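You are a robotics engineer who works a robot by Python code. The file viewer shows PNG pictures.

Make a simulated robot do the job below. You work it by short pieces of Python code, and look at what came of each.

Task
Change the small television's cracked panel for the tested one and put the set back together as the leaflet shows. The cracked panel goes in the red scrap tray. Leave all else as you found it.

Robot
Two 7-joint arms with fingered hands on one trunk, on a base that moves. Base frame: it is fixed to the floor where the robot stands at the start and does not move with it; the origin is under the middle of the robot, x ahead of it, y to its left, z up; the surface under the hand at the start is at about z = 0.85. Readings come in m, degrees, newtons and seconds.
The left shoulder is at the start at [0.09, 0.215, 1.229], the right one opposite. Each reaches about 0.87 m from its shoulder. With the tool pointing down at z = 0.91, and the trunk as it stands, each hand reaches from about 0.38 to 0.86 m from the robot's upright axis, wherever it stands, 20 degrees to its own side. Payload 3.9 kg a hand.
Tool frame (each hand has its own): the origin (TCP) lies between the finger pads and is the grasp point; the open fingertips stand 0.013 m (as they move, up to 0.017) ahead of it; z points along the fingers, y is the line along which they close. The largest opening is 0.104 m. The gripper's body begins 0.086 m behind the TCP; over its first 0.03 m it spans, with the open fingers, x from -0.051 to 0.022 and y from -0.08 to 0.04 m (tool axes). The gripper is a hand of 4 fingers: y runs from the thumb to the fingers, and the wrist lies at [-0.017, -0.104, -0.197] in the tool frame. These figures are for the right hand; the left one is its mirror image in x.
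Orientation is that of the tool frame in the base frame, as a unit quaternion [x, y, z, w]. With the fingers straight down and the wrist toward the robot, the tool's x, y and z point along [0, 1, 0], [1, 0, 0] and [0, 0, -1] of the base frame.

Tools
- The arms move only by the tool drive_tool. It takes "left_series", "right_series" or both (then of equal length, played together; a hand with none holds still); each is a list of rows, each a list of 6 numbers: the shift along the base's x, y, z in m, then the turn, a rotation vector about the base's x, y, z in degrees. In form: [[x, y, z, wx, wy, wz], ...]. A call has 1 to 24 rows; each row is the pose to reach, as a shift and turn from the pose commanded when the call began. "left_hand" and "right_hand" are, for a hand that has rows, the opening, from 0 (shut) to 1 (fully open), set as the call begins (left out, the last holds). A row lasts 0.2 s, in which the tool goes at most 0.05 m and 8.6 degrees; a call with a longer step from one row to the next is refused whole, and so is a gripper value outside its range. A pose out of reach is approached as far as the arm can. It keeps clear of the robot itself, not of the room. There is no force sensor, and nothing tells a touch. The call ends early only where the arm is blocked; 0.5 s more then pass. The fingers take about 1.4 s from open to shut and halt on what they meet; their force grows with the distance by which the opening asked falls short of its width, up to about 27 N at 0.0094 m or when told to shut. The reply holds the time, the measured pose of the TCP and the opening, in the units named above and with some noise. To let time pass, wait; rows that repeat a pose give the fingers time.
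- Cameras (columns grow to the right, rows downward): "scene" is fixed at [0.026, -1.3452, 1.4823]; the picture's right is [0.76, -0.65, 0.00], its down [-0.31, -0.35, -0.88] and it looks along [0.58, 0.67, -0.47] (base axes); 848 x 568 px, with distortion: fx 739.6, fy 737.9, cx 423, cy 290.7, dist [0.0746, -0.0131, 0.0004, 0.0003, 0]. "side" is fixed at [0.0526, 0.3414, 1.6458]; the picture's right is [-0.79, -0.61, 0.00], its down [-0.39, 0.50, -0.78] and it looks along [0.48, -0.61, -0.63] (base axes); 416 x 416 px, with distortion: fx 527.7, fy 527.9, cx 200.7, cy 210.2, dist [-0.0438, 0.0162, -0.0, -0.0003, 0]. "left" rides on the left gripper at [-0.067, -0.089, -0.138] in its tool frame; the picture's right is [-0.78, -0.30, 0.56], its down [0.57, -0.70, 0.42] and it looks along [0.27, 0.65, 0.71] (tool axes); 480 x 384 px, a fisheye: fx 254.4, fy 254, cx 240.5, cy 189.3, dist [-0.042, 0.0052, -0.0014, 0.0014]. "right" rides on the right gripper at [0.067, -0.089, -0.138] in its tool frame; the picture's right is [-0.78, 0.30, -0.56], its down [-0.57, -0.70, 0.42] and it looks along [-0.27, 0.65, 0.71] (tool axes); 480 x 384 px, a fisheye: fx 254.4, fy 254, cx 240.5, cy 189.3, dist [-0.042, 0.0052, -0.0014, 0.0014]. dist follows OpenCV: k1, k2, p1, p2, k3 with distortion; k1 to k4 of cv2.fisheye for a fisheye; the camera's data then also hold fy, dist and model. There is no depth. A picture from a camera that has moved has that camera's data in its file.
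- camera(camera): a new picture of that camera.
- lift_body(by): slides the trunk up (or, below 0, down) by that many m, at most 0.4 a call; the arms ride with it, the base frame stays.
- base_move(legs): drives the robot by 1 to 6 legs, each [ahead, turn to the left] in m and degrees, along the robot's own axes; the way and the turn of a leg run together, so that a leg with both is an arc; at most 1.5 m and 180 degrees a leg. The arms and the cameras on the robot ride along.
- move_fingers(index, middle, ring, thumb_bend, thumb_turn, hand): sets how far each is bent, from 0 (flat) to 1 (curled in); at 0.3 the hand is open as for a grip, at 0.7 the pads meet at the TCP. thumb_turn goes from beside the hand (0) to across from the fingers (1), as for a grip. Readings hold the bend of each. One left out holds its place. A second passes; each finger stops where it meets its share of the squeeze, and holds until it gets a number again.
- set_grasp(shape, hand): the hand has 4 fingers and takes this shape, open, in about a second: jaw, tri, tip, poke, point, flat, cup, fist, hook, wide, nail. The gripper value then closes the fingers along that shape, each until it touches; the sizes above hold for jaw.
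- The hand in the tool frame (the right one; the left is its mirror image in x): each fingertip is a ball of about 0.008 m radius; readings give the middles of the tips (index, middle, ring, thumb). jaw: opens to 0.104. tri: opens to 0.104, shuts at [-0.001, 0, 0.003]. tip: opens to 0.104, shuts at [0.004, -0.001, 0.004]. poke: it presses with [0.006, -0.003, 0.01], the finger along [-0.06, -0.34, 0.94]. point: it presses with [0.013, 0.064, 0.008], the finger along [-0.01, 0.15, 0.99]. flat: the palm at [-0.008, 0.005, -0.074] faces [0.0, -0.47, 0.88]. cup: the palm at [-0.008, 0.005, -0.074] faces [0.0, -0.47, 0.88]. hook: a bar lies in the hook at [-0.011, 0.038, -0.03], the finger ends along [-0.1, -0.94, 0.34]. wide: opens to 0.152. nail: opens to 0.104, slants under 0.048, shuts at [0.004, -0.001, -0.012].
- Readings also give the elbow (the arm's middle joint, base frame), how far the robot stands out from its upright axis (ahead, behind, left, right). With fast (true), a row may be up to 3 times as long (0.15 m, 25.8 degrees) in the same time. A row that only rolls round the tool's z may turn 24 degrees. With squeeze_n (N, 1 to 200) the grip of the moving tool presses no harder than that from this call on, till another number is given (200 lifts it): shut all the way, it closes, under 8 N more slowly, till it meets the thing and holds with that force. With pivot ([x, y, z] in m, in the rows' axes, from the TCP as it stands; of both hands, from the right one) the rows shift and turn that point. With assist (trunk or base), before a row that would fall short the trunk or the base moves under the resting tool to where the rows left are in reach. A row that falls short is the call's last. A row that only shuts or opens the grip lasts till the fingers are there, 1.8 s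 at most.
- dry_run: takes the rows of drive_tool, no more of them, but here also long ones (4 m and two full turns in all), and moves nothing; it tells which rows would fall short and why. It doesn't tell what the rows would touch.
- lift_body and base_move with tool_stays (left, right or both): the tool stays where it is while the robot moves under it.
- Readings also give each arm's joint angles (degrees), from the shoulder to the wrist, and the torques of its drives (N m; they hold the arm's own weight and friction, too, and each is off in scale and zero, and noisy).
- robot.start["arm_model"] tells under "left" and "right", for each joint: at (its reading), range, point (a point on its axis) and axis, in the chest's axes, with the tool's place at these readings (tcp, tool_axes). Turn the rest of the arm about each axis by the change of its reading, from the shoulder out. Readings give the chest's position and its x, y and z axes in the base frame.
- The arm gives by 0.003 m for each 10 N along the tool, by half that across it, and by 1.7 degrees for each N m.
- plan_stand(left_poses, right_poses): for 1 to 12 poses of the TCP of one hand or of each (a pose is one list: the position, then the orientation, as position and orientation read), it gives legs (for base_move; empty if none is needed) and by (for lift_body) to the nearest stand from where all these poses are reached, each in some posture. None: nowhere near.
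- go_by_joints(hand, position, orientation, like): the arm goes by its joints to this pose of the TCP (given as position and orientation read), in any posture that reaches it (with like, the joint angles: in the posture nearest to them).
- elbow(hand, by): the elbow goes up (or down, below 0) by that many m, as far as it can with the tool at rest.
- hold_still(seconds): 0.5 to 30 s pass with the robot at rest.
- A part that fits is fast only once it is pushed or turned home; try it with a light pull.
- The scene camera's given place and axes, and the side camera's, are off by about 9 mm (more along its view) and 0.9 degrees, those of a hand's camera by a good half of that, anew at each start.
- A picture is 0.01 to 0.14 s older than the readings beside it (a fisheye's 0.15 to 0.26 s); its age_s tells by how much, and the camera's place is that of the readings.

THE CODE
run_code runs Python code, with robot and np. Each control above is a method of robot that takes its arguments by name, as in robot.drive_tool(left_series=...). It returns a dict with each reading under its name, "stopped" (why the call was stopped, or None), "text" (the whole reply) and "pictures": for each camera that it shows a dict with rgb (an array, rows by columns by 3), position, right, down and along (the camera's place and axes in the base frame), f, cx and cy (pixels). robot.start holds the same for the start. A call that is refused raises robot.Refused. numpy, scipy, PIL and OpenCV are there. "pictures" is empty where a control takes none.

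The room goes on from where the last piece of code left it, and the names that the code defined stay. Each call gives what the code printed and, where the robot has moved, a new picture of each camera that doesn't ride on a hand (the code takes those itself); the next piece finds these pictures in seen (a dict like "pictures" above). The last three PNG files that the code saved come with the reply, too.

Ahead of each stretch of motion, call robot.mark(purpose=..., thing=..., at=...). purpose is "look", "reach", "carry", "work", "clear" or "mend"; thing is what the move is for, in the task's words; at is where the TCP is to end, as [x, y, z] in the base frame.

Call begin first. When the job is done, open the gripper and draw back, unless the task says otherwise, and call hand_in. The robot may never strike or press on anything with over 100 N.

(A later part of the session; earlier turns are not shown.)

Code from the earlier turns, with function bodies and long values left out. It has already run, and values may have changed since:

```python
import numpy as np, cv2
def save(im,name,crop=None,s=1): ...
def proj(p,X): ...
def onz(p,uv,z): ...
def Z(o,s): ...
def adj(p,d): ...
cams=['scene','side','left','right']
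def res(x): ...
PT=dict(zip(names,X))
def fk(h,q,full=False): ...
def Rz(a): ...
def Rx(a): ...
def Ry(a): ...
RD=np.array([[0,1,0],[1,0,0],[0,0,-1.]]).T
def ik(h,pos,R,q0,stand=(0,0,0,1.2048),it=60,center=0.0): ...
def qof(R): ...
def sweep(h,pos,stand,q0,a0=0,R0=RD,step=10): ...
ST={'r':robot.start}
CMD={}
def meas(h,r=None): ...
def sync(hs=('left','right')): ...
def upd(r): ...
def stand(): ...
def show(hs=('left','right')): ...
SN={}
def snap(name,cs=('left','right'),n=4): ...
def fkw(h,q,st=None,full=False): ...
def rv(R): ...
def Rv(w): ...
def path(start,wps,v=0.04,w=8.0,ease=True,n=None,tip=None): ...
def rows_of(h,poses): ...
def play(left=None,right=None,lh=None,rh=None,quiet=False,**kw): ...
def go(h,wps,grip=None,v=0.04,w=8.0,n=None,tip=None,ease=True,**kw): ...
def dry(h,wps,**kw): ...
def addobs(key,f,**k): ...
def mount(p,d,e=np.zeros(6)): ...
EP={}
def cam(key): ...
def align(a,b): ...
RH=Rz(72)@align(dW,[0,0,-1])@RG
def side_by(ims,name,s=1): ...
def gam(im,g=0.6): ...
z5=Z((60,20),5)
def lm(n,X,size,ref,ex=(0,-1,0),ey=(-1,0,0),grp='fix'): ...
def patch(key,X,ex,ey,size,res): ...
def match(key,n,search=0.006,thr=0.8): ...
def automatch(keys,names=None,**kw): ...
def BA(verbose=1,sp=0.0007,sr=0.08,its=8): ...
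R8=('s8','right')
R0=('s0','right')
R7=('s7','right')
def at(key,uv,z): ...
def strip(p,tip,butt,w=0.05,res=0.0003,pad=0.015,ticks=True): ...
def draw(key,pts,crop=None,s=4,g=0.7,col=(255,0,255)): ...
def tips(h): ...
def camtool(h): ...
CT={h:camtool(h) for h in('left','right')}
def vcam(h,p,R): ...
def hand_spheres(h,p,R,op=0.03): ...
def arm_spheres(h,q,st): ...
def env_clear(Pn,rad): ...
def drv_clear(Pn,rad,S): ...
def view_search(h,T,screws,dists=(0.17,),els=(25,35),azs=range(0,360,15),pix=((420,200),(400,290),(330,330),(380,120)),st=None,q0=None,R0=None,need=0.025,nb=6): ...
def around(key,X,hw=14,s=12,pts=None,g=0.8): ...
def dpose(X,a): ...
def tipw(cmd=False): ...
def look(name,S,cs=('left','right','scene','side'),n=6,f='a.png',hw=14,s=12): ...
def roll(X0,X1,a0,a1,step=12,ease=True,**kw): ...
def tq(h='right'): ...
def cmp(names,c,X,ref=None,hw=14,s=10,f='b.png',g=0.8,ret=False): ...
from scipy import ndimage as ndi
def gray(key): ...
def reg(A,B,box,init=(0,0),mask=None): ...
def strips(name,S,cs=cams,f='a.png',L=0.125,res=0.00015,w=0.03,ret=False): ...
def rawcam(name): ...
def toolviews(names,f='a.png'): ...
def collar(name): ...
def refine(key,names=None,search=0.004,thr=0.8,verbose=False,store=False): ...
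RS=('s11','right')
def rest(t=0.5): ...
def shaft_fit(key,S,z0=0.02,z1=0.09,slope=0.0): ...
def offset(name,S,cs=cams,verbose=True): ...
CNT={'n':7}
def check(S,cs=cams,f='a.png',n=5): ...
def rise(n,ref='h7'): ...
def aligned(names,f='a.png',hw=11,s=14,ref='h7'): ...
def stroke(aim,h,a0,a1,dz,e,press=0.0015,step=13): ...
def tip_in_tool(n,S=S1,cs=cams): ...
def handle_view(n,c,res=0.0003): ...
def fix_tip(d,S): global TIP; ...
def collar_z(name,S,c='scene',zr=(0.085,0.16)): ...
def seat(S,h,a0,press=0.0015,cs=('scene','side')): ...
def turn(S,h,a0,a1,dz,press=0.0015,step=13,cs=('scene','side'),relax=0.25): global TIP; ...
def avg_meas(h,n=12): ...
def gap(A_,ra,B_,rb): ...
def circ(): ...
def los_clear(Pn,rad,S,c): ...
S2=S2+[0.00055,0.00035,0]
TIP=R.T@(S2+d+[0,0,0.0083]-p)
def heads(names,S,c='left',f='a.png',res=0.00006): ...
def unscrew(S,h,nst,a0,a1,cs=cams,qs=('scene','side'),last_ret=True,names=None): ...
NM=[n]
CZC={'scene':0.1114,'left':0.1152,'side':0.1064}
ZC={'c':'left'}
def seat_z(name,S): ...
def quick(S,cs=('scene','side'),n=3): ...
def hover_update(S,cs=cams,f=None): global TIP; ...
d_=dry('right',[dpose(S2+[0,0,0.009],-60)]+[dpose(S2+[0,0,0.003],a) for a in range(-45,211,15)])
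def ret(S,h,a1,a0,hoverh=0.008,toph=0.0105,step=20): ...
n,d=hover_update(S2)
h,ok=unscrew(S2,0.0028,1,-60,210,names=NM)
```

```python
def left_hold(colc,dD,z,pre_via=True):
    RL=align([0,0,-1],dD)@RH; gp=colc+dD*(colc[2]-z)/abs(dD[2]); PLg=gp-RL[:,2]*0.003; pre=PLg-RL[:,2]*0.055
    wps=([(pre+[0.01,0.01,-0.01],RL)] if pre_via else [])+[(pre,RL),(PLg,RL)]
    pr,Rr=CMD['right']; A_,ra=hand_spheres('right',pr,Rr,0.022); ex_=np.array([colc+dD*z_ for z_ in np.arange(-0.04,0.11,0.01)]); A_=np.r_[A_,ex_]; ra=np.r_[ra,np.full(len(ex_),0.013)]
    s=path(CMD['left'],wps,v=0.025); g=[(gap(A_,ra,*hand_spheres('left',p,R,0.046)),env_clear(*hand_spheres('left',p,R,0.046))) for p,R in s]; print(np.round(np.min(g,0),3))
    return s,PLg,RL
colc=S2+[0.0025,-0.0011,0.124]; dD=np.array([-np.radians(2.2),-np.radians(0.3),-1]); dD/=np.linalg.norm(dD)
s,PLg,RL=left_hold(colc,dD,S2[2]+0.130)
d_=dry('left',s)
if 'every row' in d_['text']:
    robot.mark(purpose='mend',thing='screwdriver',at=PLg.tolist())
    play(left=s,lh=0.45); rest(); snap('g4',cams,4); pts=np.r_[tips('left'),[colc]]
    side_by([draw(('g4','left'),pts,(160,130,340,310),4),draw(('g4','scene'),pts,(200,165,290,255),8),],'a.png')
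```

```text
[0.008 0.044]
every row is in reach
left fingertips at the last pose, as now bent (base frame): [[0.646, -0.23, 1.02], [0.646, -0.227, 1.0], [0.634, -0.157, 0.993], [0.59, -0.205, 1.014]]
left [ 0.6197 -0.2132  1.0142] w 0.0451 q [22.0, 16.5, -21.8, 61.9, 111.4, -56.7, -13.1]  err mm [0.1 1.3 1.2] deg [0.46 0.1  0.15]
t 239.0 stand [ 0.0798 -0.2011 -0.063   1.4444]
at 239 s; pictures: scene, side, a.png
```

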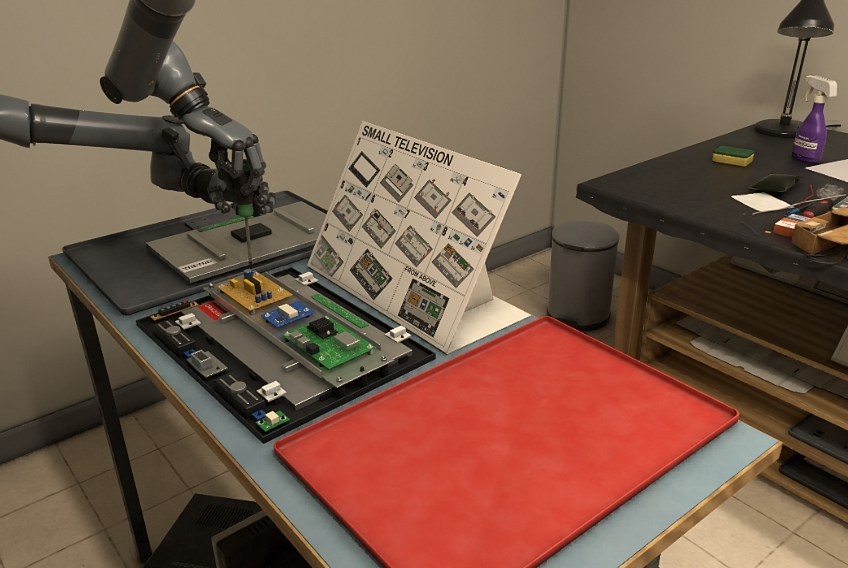

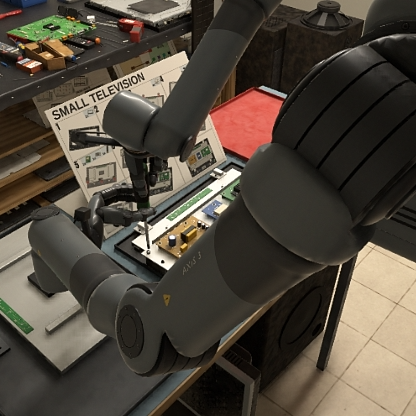

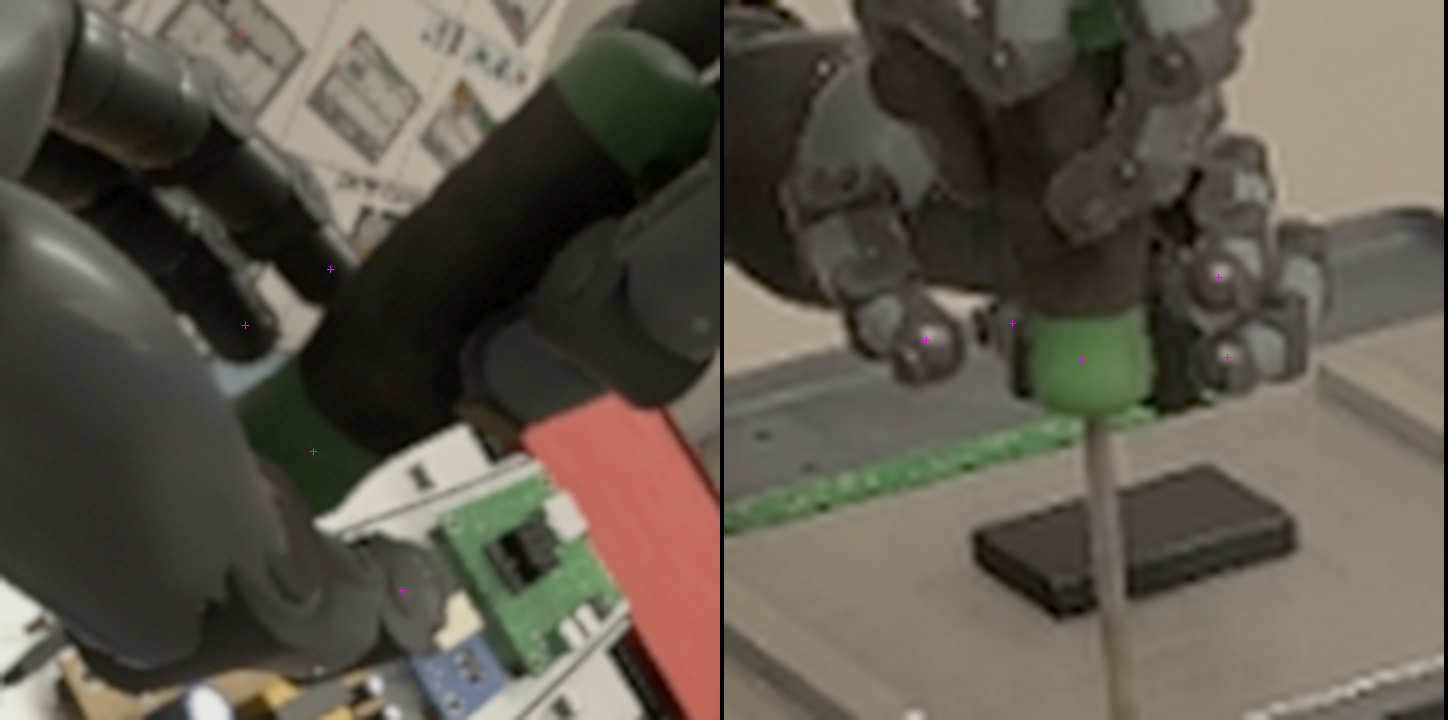

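```python
r=go('left',[CMD['left']],grip=0.11); print(r['left_fingertips'])
if 0.014<r['left_width']<0.028:
    pc,Rc=CMD['right']
    play(right=[(pc,Rc)]*2+[(pc+[0,0,0.008],Rc),(pc+[0,0,0.018],Rc)],rh=0.45)
    upd(robot.set_grasp(shape='jaw',hand='right'))
    snap('g5',cams,5); refine(('g5','right'),search=0.008,verbose=True); refine(('g5','left'),search=0.008,verbose=True)
    side_by([strip(cam(('g5',c)),S2+[0,0,0.01],S2+[0,0,0.215],res=0.00025,w=0.06)[0] for c in cams],'a.png')
    print([np.round(strip(cam(('g5',c)),S2+[0,0,0.01],S2+[0,0,0.215])[1],2) for c in cams])
```

```text
left [ 0.62   -0.2135  1.0141] w 0.0201 q [22.1, 16.5, -21.8, 61.7, 111.5, -56.8, -13.1]  err mm [0.4 1.  1.1] deg [ 0.38  0.07 -0.01]
t 240.8 stand [ 0.0802 -0.2012 -0.063   1.4444]
[[-0.008, 0.0164, 0.0043], [0.0108, 0.0182, 0.0029], [0.0306, -0.0068, -0.0584], [-0.0002, -0.0175, 0.0024]]
right [ 0.6168 -0.2203  1.0729] w 0.0473 q [91.5, 22.6, -110.5, 95.5, 72.0, -85.7, 156.5]  err mm [ 0.7 -0.3  0.1] deg [0.11 0.03 0.02]
t 243.1 stand [ 0.0813 -0.2013 -0.063   1.4473]
('g5', 'right') 20 [ 2.2  0.7 -0.5] [ 0.03  0.   -0.04] med 0.14
('g5', 'left') 14 [-0.7 -0.8 -0.2] [ 0.15 -0.   -0.29] med 0.08
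[array([ 0.89, -0.46,  0.  ]), array([-0.7 , -0.71, -0.  ]), array([-0.98, -0.19, -0.  ]), array([-0.99,  0.1 ,  0.  ])]
at 244 s; pictures: scene, side, a.png
```

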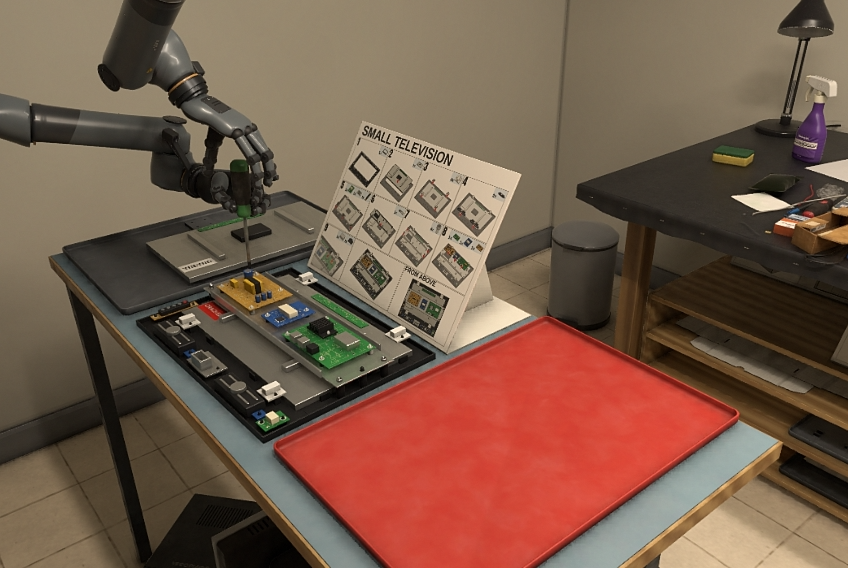

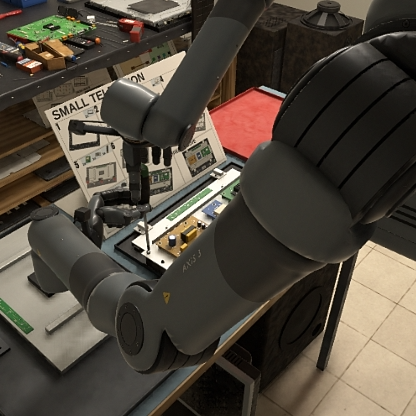

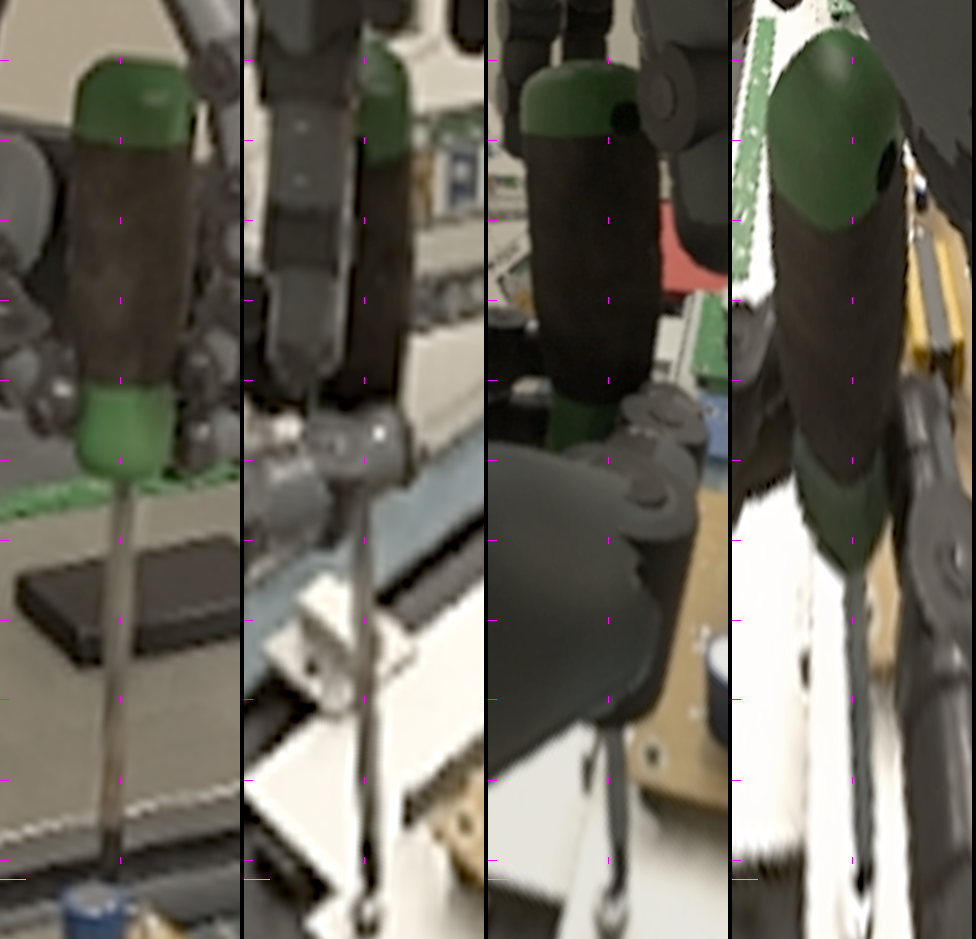

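```python
butt=S2+[0.0045,0.001,0.203]; tipp=S2+[-0.0027,0.0,0.015]; dD=(tipp-butt)/np.linalg.norm(tipp-butt)
RR=align([0,0,-1],dD)@Rz(-60)@RD; HC=np.array([-0.011,-0.001,0]); PR=butt+dD*0.035-RR@HC
pc,Rc=CMD['right']; mid=PR+[0,0,0.018]
play(right=path((pc,Rc),[(mid,RR)],n=4)+path((mid,RR),[(PR,RR)],n=3),rh=0.48)
r=go('right',[(PR,RR)],grip=0.0); rest(); rest()
def ft(h='right'): print(np.round(np.array(ST['r'][h+'_fingertips'])*1e3,1).tolist(),ST['r'][h+'_bend'],ST['r'][h+'_width'])
ft(); show(('left',))
snap('g6',cams,4); refine(('g6','left'),search=0.008)
side_by([handle_view('g6',c) for c in('left','scene','side')],'a.png',1.5); save(gam(SN['g6','right']['rgb']),'b.png',(150,130,320,300),5)
```

```text
right [ 0.6293 -0.2126  1.0482] w 0.05 q [88.3, 18.2, -110.6, 86.9, 72.5, -84.3, 152.2]  err mm [ 0.3 -1.8 -1.9] deg [ 0.24 -0.19  0.01]
t 245.9 stand [ 0.0814 -0.2011 -0.063   1.4472]
right [ 0.6293 -0.2127  1.0483] w 0.0241 q [88.3, 18.3, -110.6, 87.0, 72.5, -84.3, 152.2]  err mm [ 0.3 -1.9 -1.8] deg [ 0.24 -0.19  0.01]
t 247.4 stand [ 0.0813 -0.2011 -0.063   1.4472]
[[8.2, 10.2, 3.7], [-11.1, 19.1, 4.0], [-29.8, 10.0, 0.6], [-0.3, -19.3, 2.4]] [0.69, 0.61, 0.68, 0.6, 1.0] 0.0167
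left [ 0.6196 -0.2137  1.0139] w 0.0188 q [22.2, 16.2, -21.7, 61.1, 111.5, -56.9, -13.6]  err mm [-0.   0.8  0.9] deg [ 0.36 -0.05  0.09]
t 248.4 stand [ 0.0813 -0.2011 -0.063   1.4472]
at 248 s; pictures: scene, side, a.png, b.png
```

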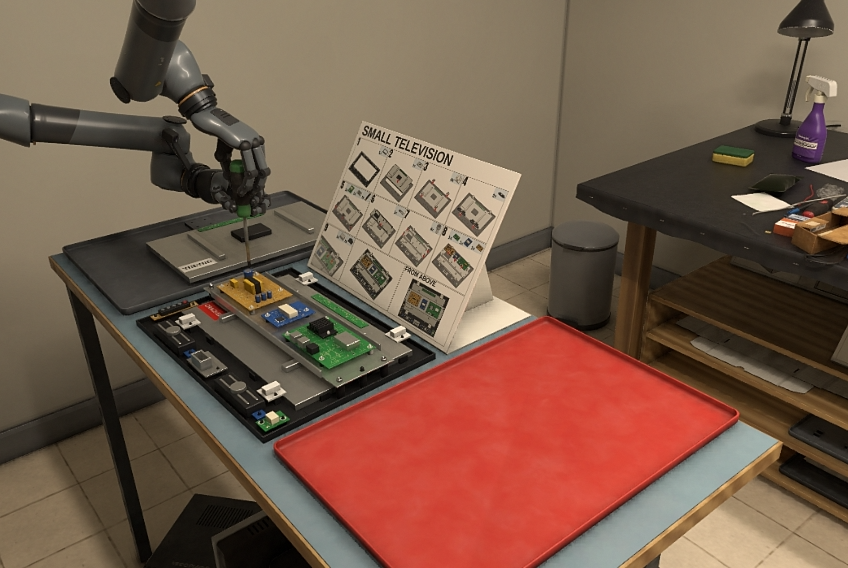

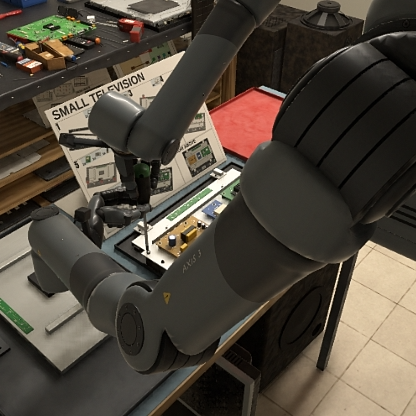

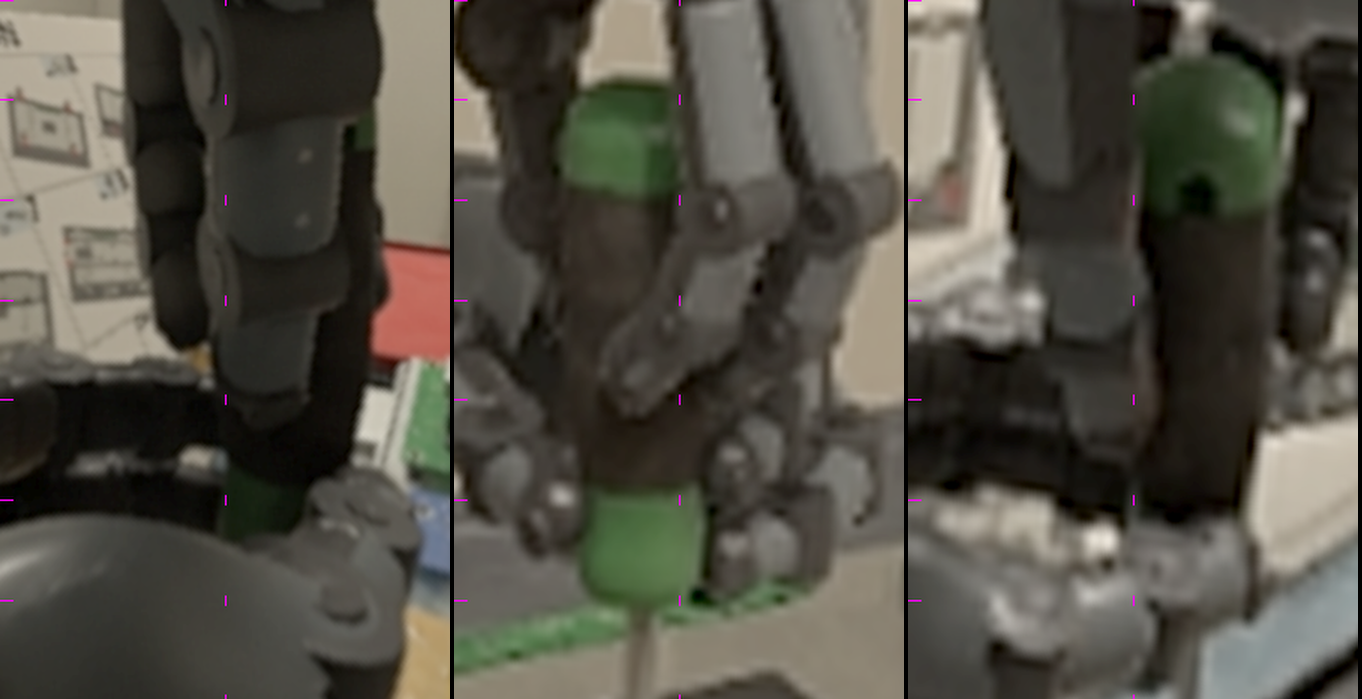

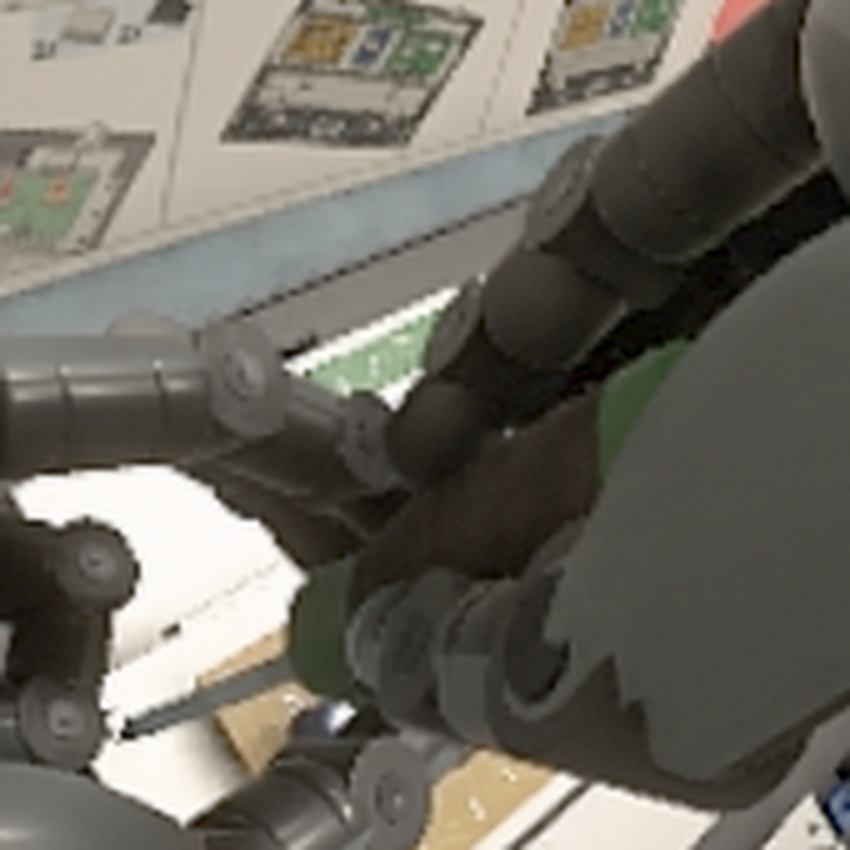

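```python
robot.mark(purpose='clear',thing='screwdriver',at=(CMD['left'][0]-CMD['left'][1][:,2]*0.08).tolist())
go('left',[CMD['left']],grip=0.42,quiet=True); ft()
pl,Rl=CMD['left']; go('left',[(pl-Rl[:,2]*0.08,Rl)],v=0.03); ft()
TIP=np.array([-0.011,-0.001,0.158]); S3=PT['sRN'].copy(); S4=PT['sRF'].copy(); print(S3,S4)
for S in (S4,S3):
  for a0,a1 in((-150,210),(-170,190),(-120,240),(-100,170)):
    wp=[dpose(S2+[0,-0.03,0.07],-60),dpose(S+[0,0.05,0.07],(a0-60)/2),dpose(S+[0,0,0.008],a0)]+[dpose(S+[0,0,0.004],a) for a in np.linspace(a0,a1,11)[1:]]+[dpose(S+[0,0,0.004],a) for a in np.linspace(a1,a0,11)[1:]]
    r=robot.dry_run(right_series=rows_of('right',wp)) if (abs(a0+60)+2*(a1-a0))<=720 else robot.dry_run(right_series=rows_of('right',wp[:13])); print(np.round(S,2),a0,a1,r['text'].split('\n')[0][:260])
```

```text
[[8.2, 10.2, 3.7], [-11.1, 19.1, 4.0], [-29.8, 10.0, 0.6], [-0.3, -19.3, 2.4]] [0.69, 0.61, 0.68, 0.6, 1.0] 0.0169
left [ 0.6507 -0.1406  1.0255] w 0.044 q [27.4, 20.1, -15.8, 51.8, 113.8, -66.4, -16.0]  err mm [ 1.4  0.7 -0.2] deg [ 0.36 -0.05  0.09]
t 251.3 stand [ 0.0816 -0.2012 -0.0573  1.4472]
[[8.2, 10.2, 3.7], [-11.1, 19.1, 4.0], [-29.8, 10.0, 0.6], [-0.3, -19.3, 2.4]] [0.69, 0.61, 0.68, 0.6, 1.0] 0.0169
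[ 0.52391781 -0.60776941  0.88211389] [ 0.60446047 -0.60996159  0.88211429]
[ 0.6  -0.61  0.88] -150 210 every row is in reach
[ 0.6  -0.61  0.88] -170 190 every row is in reach
[ 0.6  -0.61  0.88] -120 240 every row is in reach
[ 0.6  -0.61  0.88] -100 170 every row is in reach
[ 0.52 -0.61  0.88] -150 210 right hand would fall short: row 3, 4 (row 3: joint 6, 7 at its end (1 is at the shoulder); short by 0.036 m and 20.0 degrees; another posture of the arm reaches the last pose; with assist the robot looks for a place from which the rows are in reach)
[ 0.52 -0.61  0.88] -170 190 right hand would fall short: row 3, 4 (row 3: joint 6, 7 at its end (1 is at the shoulder); short by 0.068 m and 46.0 degrees; another posture of the arm reaches the last pose; with assist the robot looks for a place from which the rows are in reach)
[ 0.52 -0.61  0.88] -120 240 every row is in reach
[ 0.52 -0.61  0.88] -100 170 every row is in reach
at 251 s; pictures: scene, side
```

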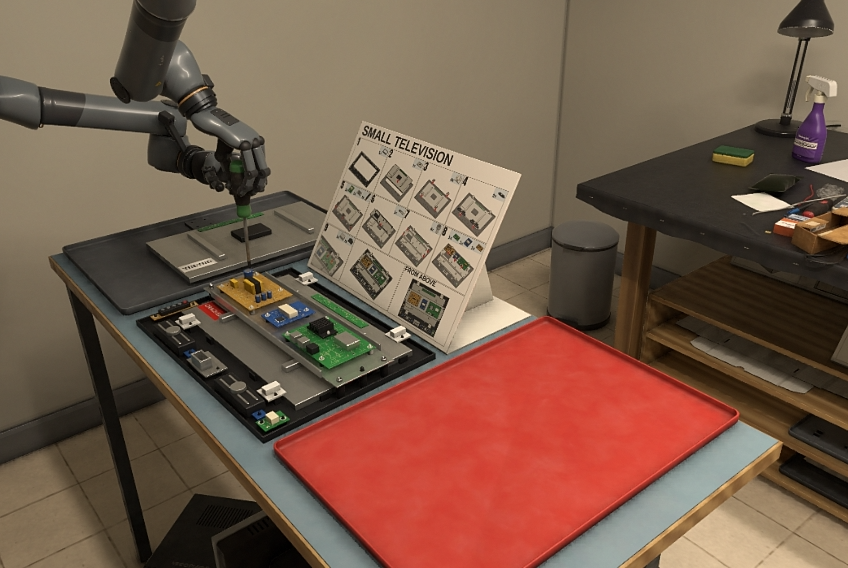

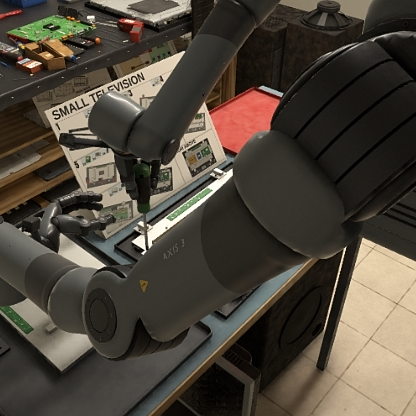

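```python
Sm=(S3+S4)/2
VS=view_search('left',Sm,[S3,S4],dists=(0.28,0.32),els=(22,28),azs=range(100,151,10),pix=((330,330),(400,290),(300,300)),nb=12,need=0.03)
for v in VS: 
    p_,R_,pts=fkw('left',v[8],stand(),True); print(v[2:6],np.round(pts[[3,5]],2).tolist(),np.round(v[6]+v[7]@CT['left'][0],2))
```

```text
39 0.031 0.042 ((330, 330), 0.32, 28, 110) [ 0.596 -0.449  0.981] [ 21. -20.  -3.  36. 124. -38. -92.]
40 0.04 0.049 ((300, 300), 0.32, 28, 120) [ 0.549 -0.471  0.977] [ 10. -20. -16.  50. 121. -31. -89.]
42 0.039 0.058 ((300, 300), 0.32, 28, 110) [ 0.57  -0.476  0.985] [ 30. -19.  -7.  30. 113. -44. -89.]
44 0.031 0.042 ((300, 300), 0.32, 28, 130) [ 0.525 -0.471  0.97 ] [   2.  -22.  -18.   47.  150.  -30. -115.]
47 0.04 0.054 ((330, 330), 0.32, 28, 110) [ 0.592 -0.461  1.   ] [ 25. -21.  -1.  35. 116. -45. -97.]
48 0.047 0.047 ((330, 330), 0.32, 28, 120) [ 0.568 -0.452  0.99 ] [   8.  -21.  -13.   49.  135.  -34. -106.]
48 0.049 0.055 ((300, 300), 0.32, 28, 130) [ 0.524 -0.481  0.983] [   3.  -19.  -24.   53.  142.  -27. -114.]
49 0.044 0.064 ((300, 300), 0.32, 28, 120) [ 0.545 -0.481  0.989] [ 11. -20. -18.  53. 110. -34. -90.]
54 0.033 0.032 ((300, 300), 0.32, 22, 120) [ 0.538 -0.474  0.978] [  18.  -22.   -6.   37.  116.  -48. -106.]
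54 0.036 0.073 ((400, 290), 0.32, 28, 110) [ 0.612 -0.422  0.976] [ 10. -19. -14.  58. 108. -23. -89.]
55 0.039 0.045 ((300, 300), 0.32, 28, 110) [ 0.562 -0.485  0.995] [ 32. -18. -13.  33. 110. -47. -93.]
55 0.06 0.06 ((330, 330), 0.32, 28, 120) [ 0.563 -0.465  1.007] [   9.  -21.  -14.   53.  122.  -37. -105.]
((330, 330), 0.32, 28, 110) [[0.27, -0.09, 1.2], [0.48, -0.26, 0.98]] [ 0.47 -0.34  1.03]
((300, 300), 0.32, 28, 120) [[0.22, -0.09, 1.19], [0.44, -0.28, 0.98]] [ 0.42 -0.36  1.03]
((300, 300), 0.32, 28, 110) [[0.3, -0.09, 1.22], [0.51, -0.26, 0.99]] [ 0.47 -0.34  1.03]
((300, 300), 0.32, 28, 130) [[0.19, -0.1, 1.18], [0.37, -0.31, 0.98]] [ 0.38 -0.39  1.03]
((330, 330), 0.32, 28, 110) [[0.28, -0.09, 1.21], [0.5, -0.26, 0.99]] [ 0.47 -0.34  1.03]
((330, 330), 0.32, 28, 120) [[0.21, -0.09, 1.18], [0.43, -0.28, 0.98]] [ 0.42 -0.36  1.03]
((300, 300), 0.32, 28, 130) [[0.19, -0.08, 1.18], [0.39, -0.3, 0.99]] [ 0.38 -0.39  1.03]
((300, 300), 0.32, 28, 120) [[0.23, -0.09, 1.19], [0.46, -0.28, 1.0]] [ 0.42 -0.36  1.03]
((300, 300), 0.32, 22, 120) [[0.26, -0.09, 1.2], [0.46, -0.27, 0.97]] [ 0.42 -0.35  1.  ]
((400, 290), 0.32, 28, 110) [[0.22, -0.08, 1.18], [0.48, -0.25, 1.01]] [ 0.47 -0.34  1.03]
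((300, 300), 0.32, 28, 110) [[0.31, -0.09, 1.23], [0.53, -0.26, 1.01]] [ 0.47 -0.34  1.03]
((330, 330), 0.32, 28, 120) [[0.22, -0.09, 1.19], [0.45, -0.27, 1.0]] [ 0.42 -0.36  1.03]
at 251 s; pictures: none, as the robot has not moved
```

```python
_play=play
def play(left=None,right=None,**kw):
    big=False
    for h,s in(('left',left),('right',right)):
        if s:
            prev=CMD[h][1]
            for p,R in s: big|=np.linalg.norm(rv(R@prev.T))>8.5; prev=R
    if big: kw['fast']=True
    return _play(left=left,right=right,**kw)
B4=(-140,130)
wp=[dpose(S2+[0,-0.005,0.045],-62),dpose(S2+[0,-0.05,0.065],-70),dpose(S4+[0,0.06,0.06],-125),dpose(S4+[0,0,0.025],-138),dpose(S4+[0,0,0.009],B4[0])]
s=path(CMD['right'],wp,v=0.035,tip=TIP)
d_=dry('right',s)
if 'every row' in d_['text']:
    robot.mark(purpose='reach',thing='chassis screw, far right',at=dpose(S4,B4[0])[0].tolist())
    play(right=s); rest(); ft()
    ZC['c']='scene'; CNT['n']+=1; n='h%d'%CNT['n']; snap(n,cams,6); refine((n,'right'),search=0.008,verbose=True)
    side_by(strips(n,S4,['scene','right','left'],ret=True,w=0.04),'a.png'); save(SN[n,'right']['rgb'],'b.png',None,2); side_by([around((n,c),S4)[0] for c in('scene','right')],'c.png')
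    offset(n,S4,['scene','right'])
```

```text
every row is in reach
right fingertips at the last pose, as now bent (base frame): [[0.608, -0.631, 1.045], [0.589, -0.623, 1.045], [0.584, -0.602, 1.048], [0.626, -0.606, 1.047]]
right [ 0.6114 -0.617   1.0512] w 0.0126 q [78.7, 57.6, -111.3, 78.0, 98.1, -86.9, 172.3]  err mm [0.6 2.  2.1] deg [0.05 0.1  0.1 ]
t 254.6 stand [ 0.0818 -0.2006 -0.063   1.4454]
[[7.7, 8.2, 3.8], [-11.6, 18.9, 5.3], [-29.8, 10.0, 0.6], [-0.3, -18.8, 1.7]] [0.7, 0.61, 0.68, 0.61, 1.0] 0.0127
('h45', 'right') few 0
h45 scene  3.2 (-0.8, 0.13, az  -38) | right -2.5 ( 1.1, 0.13, az   91) -> [ 2.1 -2.5]
at 255 s; pictures: scene, side, a.png, b.png, c.png
```

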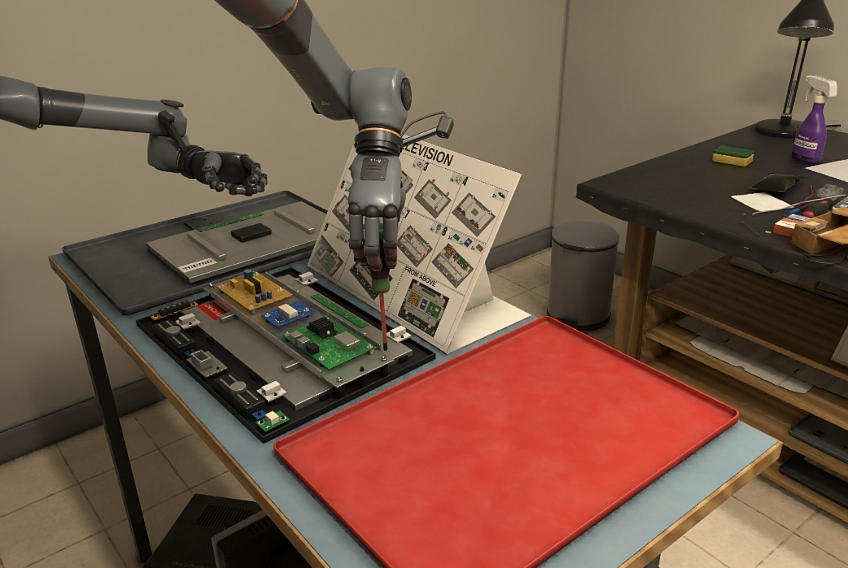

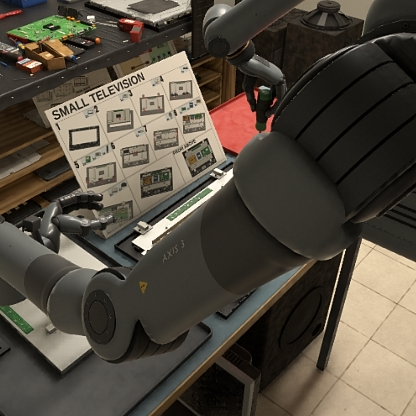

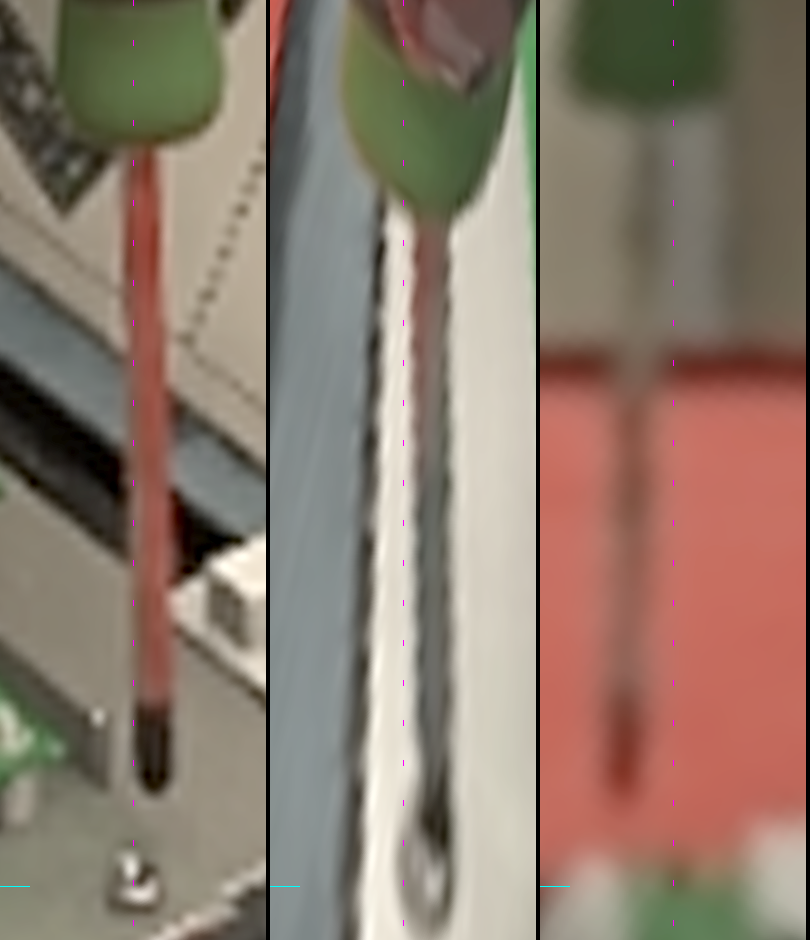

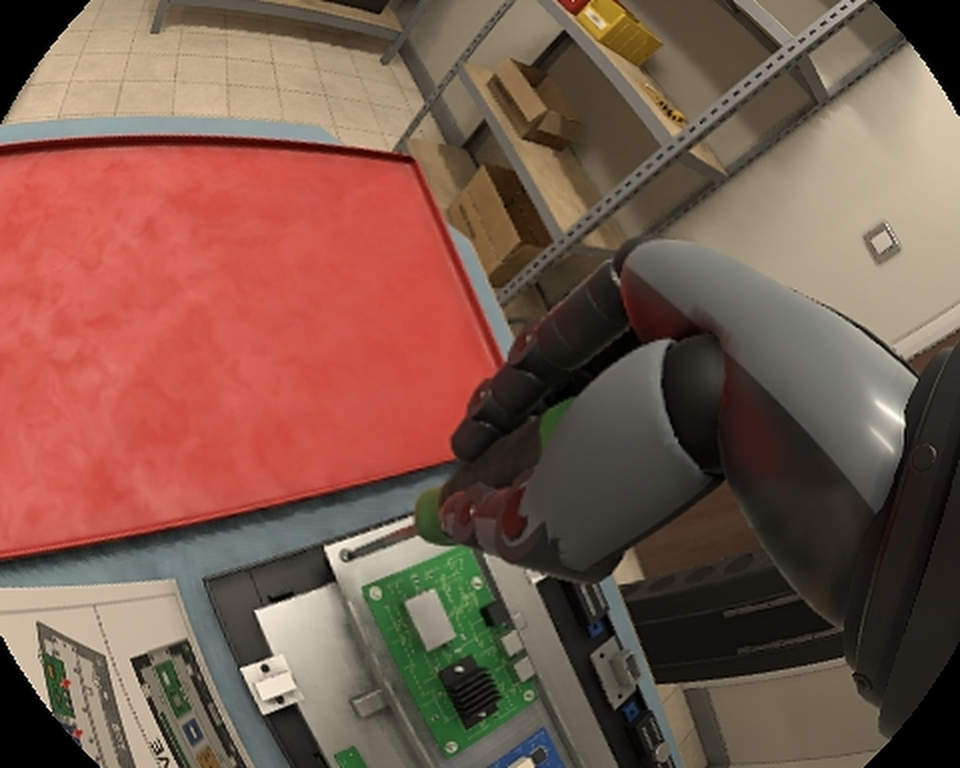

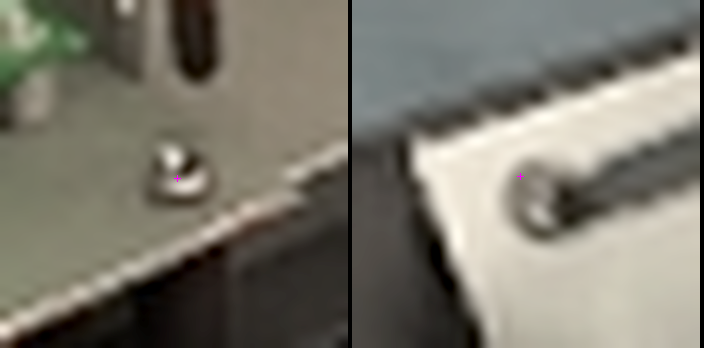

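```python
def from_top(key,u,v,x1,y1,z0,res,z): return onz(cam(key),proj(cam(key),[x1-v*res,y1-u*res,z0]),z)[0]
zb=PT['bh1'][2]; print(zb,PT['pblN'])
for i,(u,v) in enumerate([(714,327),(1013,337),(707,511),(949,518)]): lm('gh%d'%i,from_top(R8,u,v,0.74,-0.18,0.88,0.0004,zb),0.02,R8,grp='chassis')
lm('gsR',at(R7,z5(375,820),0.8645),0.028,R7,grp='panel')
lm('pinRp',PT['pinR'],0.016,R8,grp='chassis'); lm('pinLp',PT['pinL'],0.016,RS,grp='chassis')
lm('tab3',from_top(R8,970,818,0.74,-0.18,0.88,0.0004,0.8605),0.02,R8,grp='tv')
for i,(u,v) in enumerate([(516,783),(632,786)]): lm('br%d'%i,from_top(R8,u,v,0.74,-0.18,0.88,0.0004,0.868),0.016,R8,grp='tv')
lm('chRF',from_top(R8,1097,316,0.74,-0.18,0.88,0.0004,0.8795),0.016,R8,grp='chassis')
lm('pRFp',from_top(R8,1028,196,0.74,-0.18,0.88,0.0004,0.8635),0.02,R8,grp='panel')
kk=('h45','right'); z2=Z((0,0),2)
addobs(kk,z2,sRF=(346,555),bRF=(203,578),pRF=(254,611),leafLRb=(176,579))
new=['gh0','gh1','gh2','gh3','gsR','pinRp','pinLp','tab3','br0','br1','chRF','pRFp']
ER=BA(0)
for k in [R0,R7,R8,('s1','right'),('s1','left'),('s9','right'),RS,('s0','scene'),('s0','side'),kk]:
    automatch([k],names=new if k!=kk else None,search=0.005,thr=0.75)
ER=BA(1); print({n:round(e,2) for n,e in ER[kk].items()},np.round(EP[kk][:3]*1e3,1),np.round(np.degrees(EP[kk][3:]),2))
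print(PT['sRF'],PT['sRN'],PT['sLN'],PT['sLF'])
side_by(strips('h45',S4,['scene','right'],ret=True,w=0.04),'a.png')
```

```text
0.8930142113536381 [ 0.54340658 -0.38883982  0.89229005]
('s0', 'right') 4; 
('s7', 'right') 10; 
('s8', 'right') 1; 
('s1', 'right') 4; 
('s1', 'left') 10; 
('s9', 'right') 2; 
('s11', 'right') 1; 
('s0', 'scene') 3; 
('s0', 'side') 4; 
('h45', 'right') 6; 
scene [-2.7 -1.2  3.1] [0.37 1.11 1.58] +- [1.1 1.4 1.1] [0.06 0.05 0.05]
side [2.1 8.1 2.6] [-0.11  0.26 -0.23] +- [1.6 1.6 1.2] [0.08 0.08 0.06]
left [-2.5  4.6  2.1] [0.21 0.35 0.18] +- [0.5 0.6 0.6] [0.05 0.05 0.06]
right [-0.6  4.1  1.7] [0.03 0.45 0.39] +- [0.6 0.5 0.6] [0.05 0.06 0.05]
{'sRF': np.float64(0.29), 'bRF': np.float64(0.27), 'pRF': np.float64(0.32), 'gh0': np.float64(0.36), 'gh1': np.float64(0.29), 'br0': np.float64(0.06), 'br1': np.float64(0.09), 'chRF': np.float64(0.09), 'pRFp': np.float64(0.21)} [ 0.4 -1.  -0.6] [-0.09 -0.04  0.  ]
[ 0.60409753 -0.6088959   0.88268076] [ 0.52364615 -0.6064195   0.88276097] [ 0.53483782 -0.21317905  0.88271666] [ 0.61494936 -0.21593429  0.88317316]
at 255 s; pictures: a.png
```

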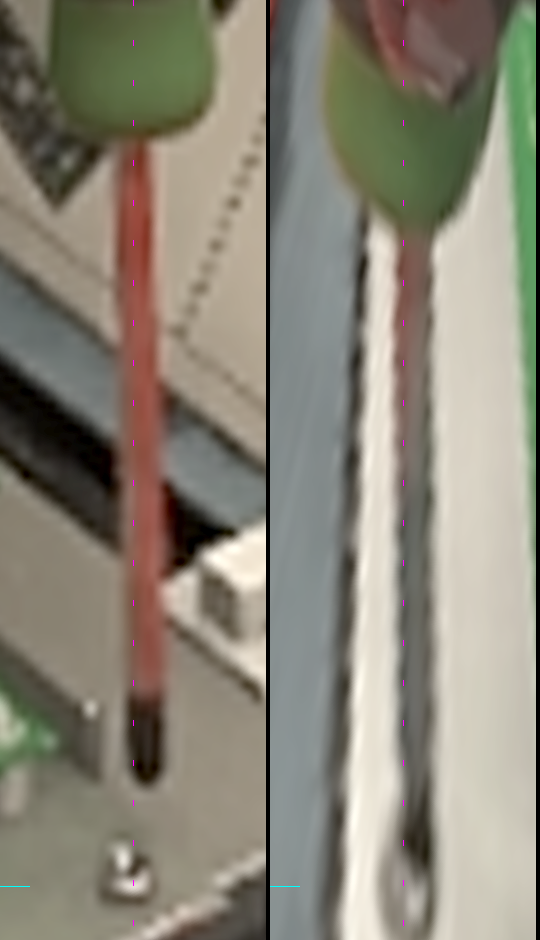

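```python
_sf=shaft_fit
def shaft_fit(key,S,z0=0.02,z1=0.09,slope=0.0):
    if key[1]!='right': return _sf(key,S,z0,z1,slope)
    p=cam(key); v=S-p['position']; ex=np.cross([0,0,-1.],v); ex/=np.linalg.norm(ex)
    zs=np.arange(z0,0.06,0.002); xs=np.arange(-0.014,0.01401,0.0002)
    Xg=S+zs[:,None,None]*np.array([0,0,1.])+xs[None,:,None]*ex; m=proj(p,Xg.reshape(-1,3)).reshape(len(zs),len(xs),2).astype(np.float32)
    g=cv2.remap(p['rgb'].astype(np.float32),m[...,0],m[...,1],cv2.INTER_CUBIC).mean(2).mean(0)
    c=ndi.uniform_filter1d(g,20); b=ndi.uniform_filter1d(g,7); sc_=np.minimum(np.roll(b,21),np.roll(b,-21))-c; sc_[np.abs(xs)>0.007]=-1e3
    x=xs[sc_.argmax()]; x0,sl,ex2,q=_sf(key,S+ex*x,z0,z1,slope); return x0+x,sl,ex,q
S4=PT['sRF'].copy(); S3=PT['sRN'].copy()
for S,ns in((PT['sLN'],['h3','h4','h9','h10','h16']),):
    for n_ in ns:
        for c in('left','right'): refine((n_,c),search=0.008)
        d=offset(n_,S); print(np.round((collar_z(n_,S+d)[0])*1e3,1))
RC=('scene','right')
d=offset('h45',S4,RC); print(collar_z('h45',S4+d))
```

```text
h3 scene  0.5 (-0.5, 0.15, az  -24) | side  0.1 (-0.0, 0.13, az -139) | left  0.1 (-0.1, 0.09, az -165) | right  0.1 ( 0.1, 0.12, az  -82) -> [ 0.1 -0.2]
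110.9
h4 scene -0.2 ( 0.1, 0.20, az  -24) | side  0.2 ( 0.0, 0.13, az -139) | left  0.1 (-0.2, 0.07, az -165) | right -6.9 ( 2.8, 0.36, az   99) -> [-0.1 -0.1]
111.6
h9 scene  0.3 (-0.2, 0.13, az  -24) | side  0.1 (-0.1, 0.10, az -139) | left  0.1 (-0.4, 0.10, az -165) | right -0.4 ( 0.2, 0.06, az -171) -> [ 0.2 -0.4]
112.4
h10 scene  0.5 (-0.2, 0.17, az  -24) | side -0.1 (-0.2, 0.07, az -139) | left -0.2 (-0.5, 0.09, az -165) | right -7.1 ( 2.9, 0.38, az   99) -> [ 0.4 -0.5]
113.1
h16 scene  0.0 ( 0.3, 0.17, az  -24) | side -0.3 (-0.2, 0.07, az -139) | left -0.3 (-0.5, 0.11, az -165) | right -0.4 (-0.2, 0.04, az -171) -> [0.2 0.3]
114.3
h45 scene  3.0 (-0.8, 0.13, az  -38) | right  0.8 (-0.2, 0.04, az   90) -> [4.3 0.7]
(np.float64(0.12120000000000106), np.float64(0.01800000000000053))
at 255 s; pictures: none, as the robot has not moved
```

```python
def seat_z(name,S):
    c=ZC['c']; z,w_=collar_z(name,S,c)
    if c=='left': return z-CZC[c]
    v=cam((name,c))['position']-(S+[0,0,0.1]); te=v[2]/np.hypot(v[0],v[1])
    return z-w_/2-(0.1004-0.009*(te-0.40))
cz=seat_z('h45',S4+d); p,R=CMD['right']; TIP=R.T@(S4+d+[0,0,cz]-p); print(cz,TIP)
play(right=[dpose(S4+[0,0,0.0095],B4[0]),dpose(S4+[0,0,0.0075],B4[0])]); rest()
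n,d=hover_update(S4,RC,f='a.png'); ft(); side_by([around((n,c),S4)[0] for c in RC],'c.png')
```

```text
0.013000433399740288 [-0.00982462 -0.00513526  0.15343309]
right [ 0.6075 -0.6201  1.0449] w 0.0127 q [81.3, 56.5, -116.9, 78.5, 101.0, -83.4, 172.3]  err mm [ 1.  -0.4  1.3] deg [0.  0.  0.2]
t 255.9 stand [ 0.0807 -0.2003 -0.063   1.4472]
h46 scene -0.1 (-0.9, 0.15, az  -38) | right -0.9 (-0.2, 0.04, az   89) -> [-0.8 -0.9]
  TIP [ -9.7  -3.9 154.5] height 6.4
[[7.7, 8.2, 3.8], [-11.6, 18.9, 5.3], [-29.8, 10.0, 0.6], [-0.3, -18.8, 1.7]] [0.7, 0.61, 0.68, 0.61, 1.0] 0.0127
at 256 s; pictures: scene, side, a.png, c.png
```

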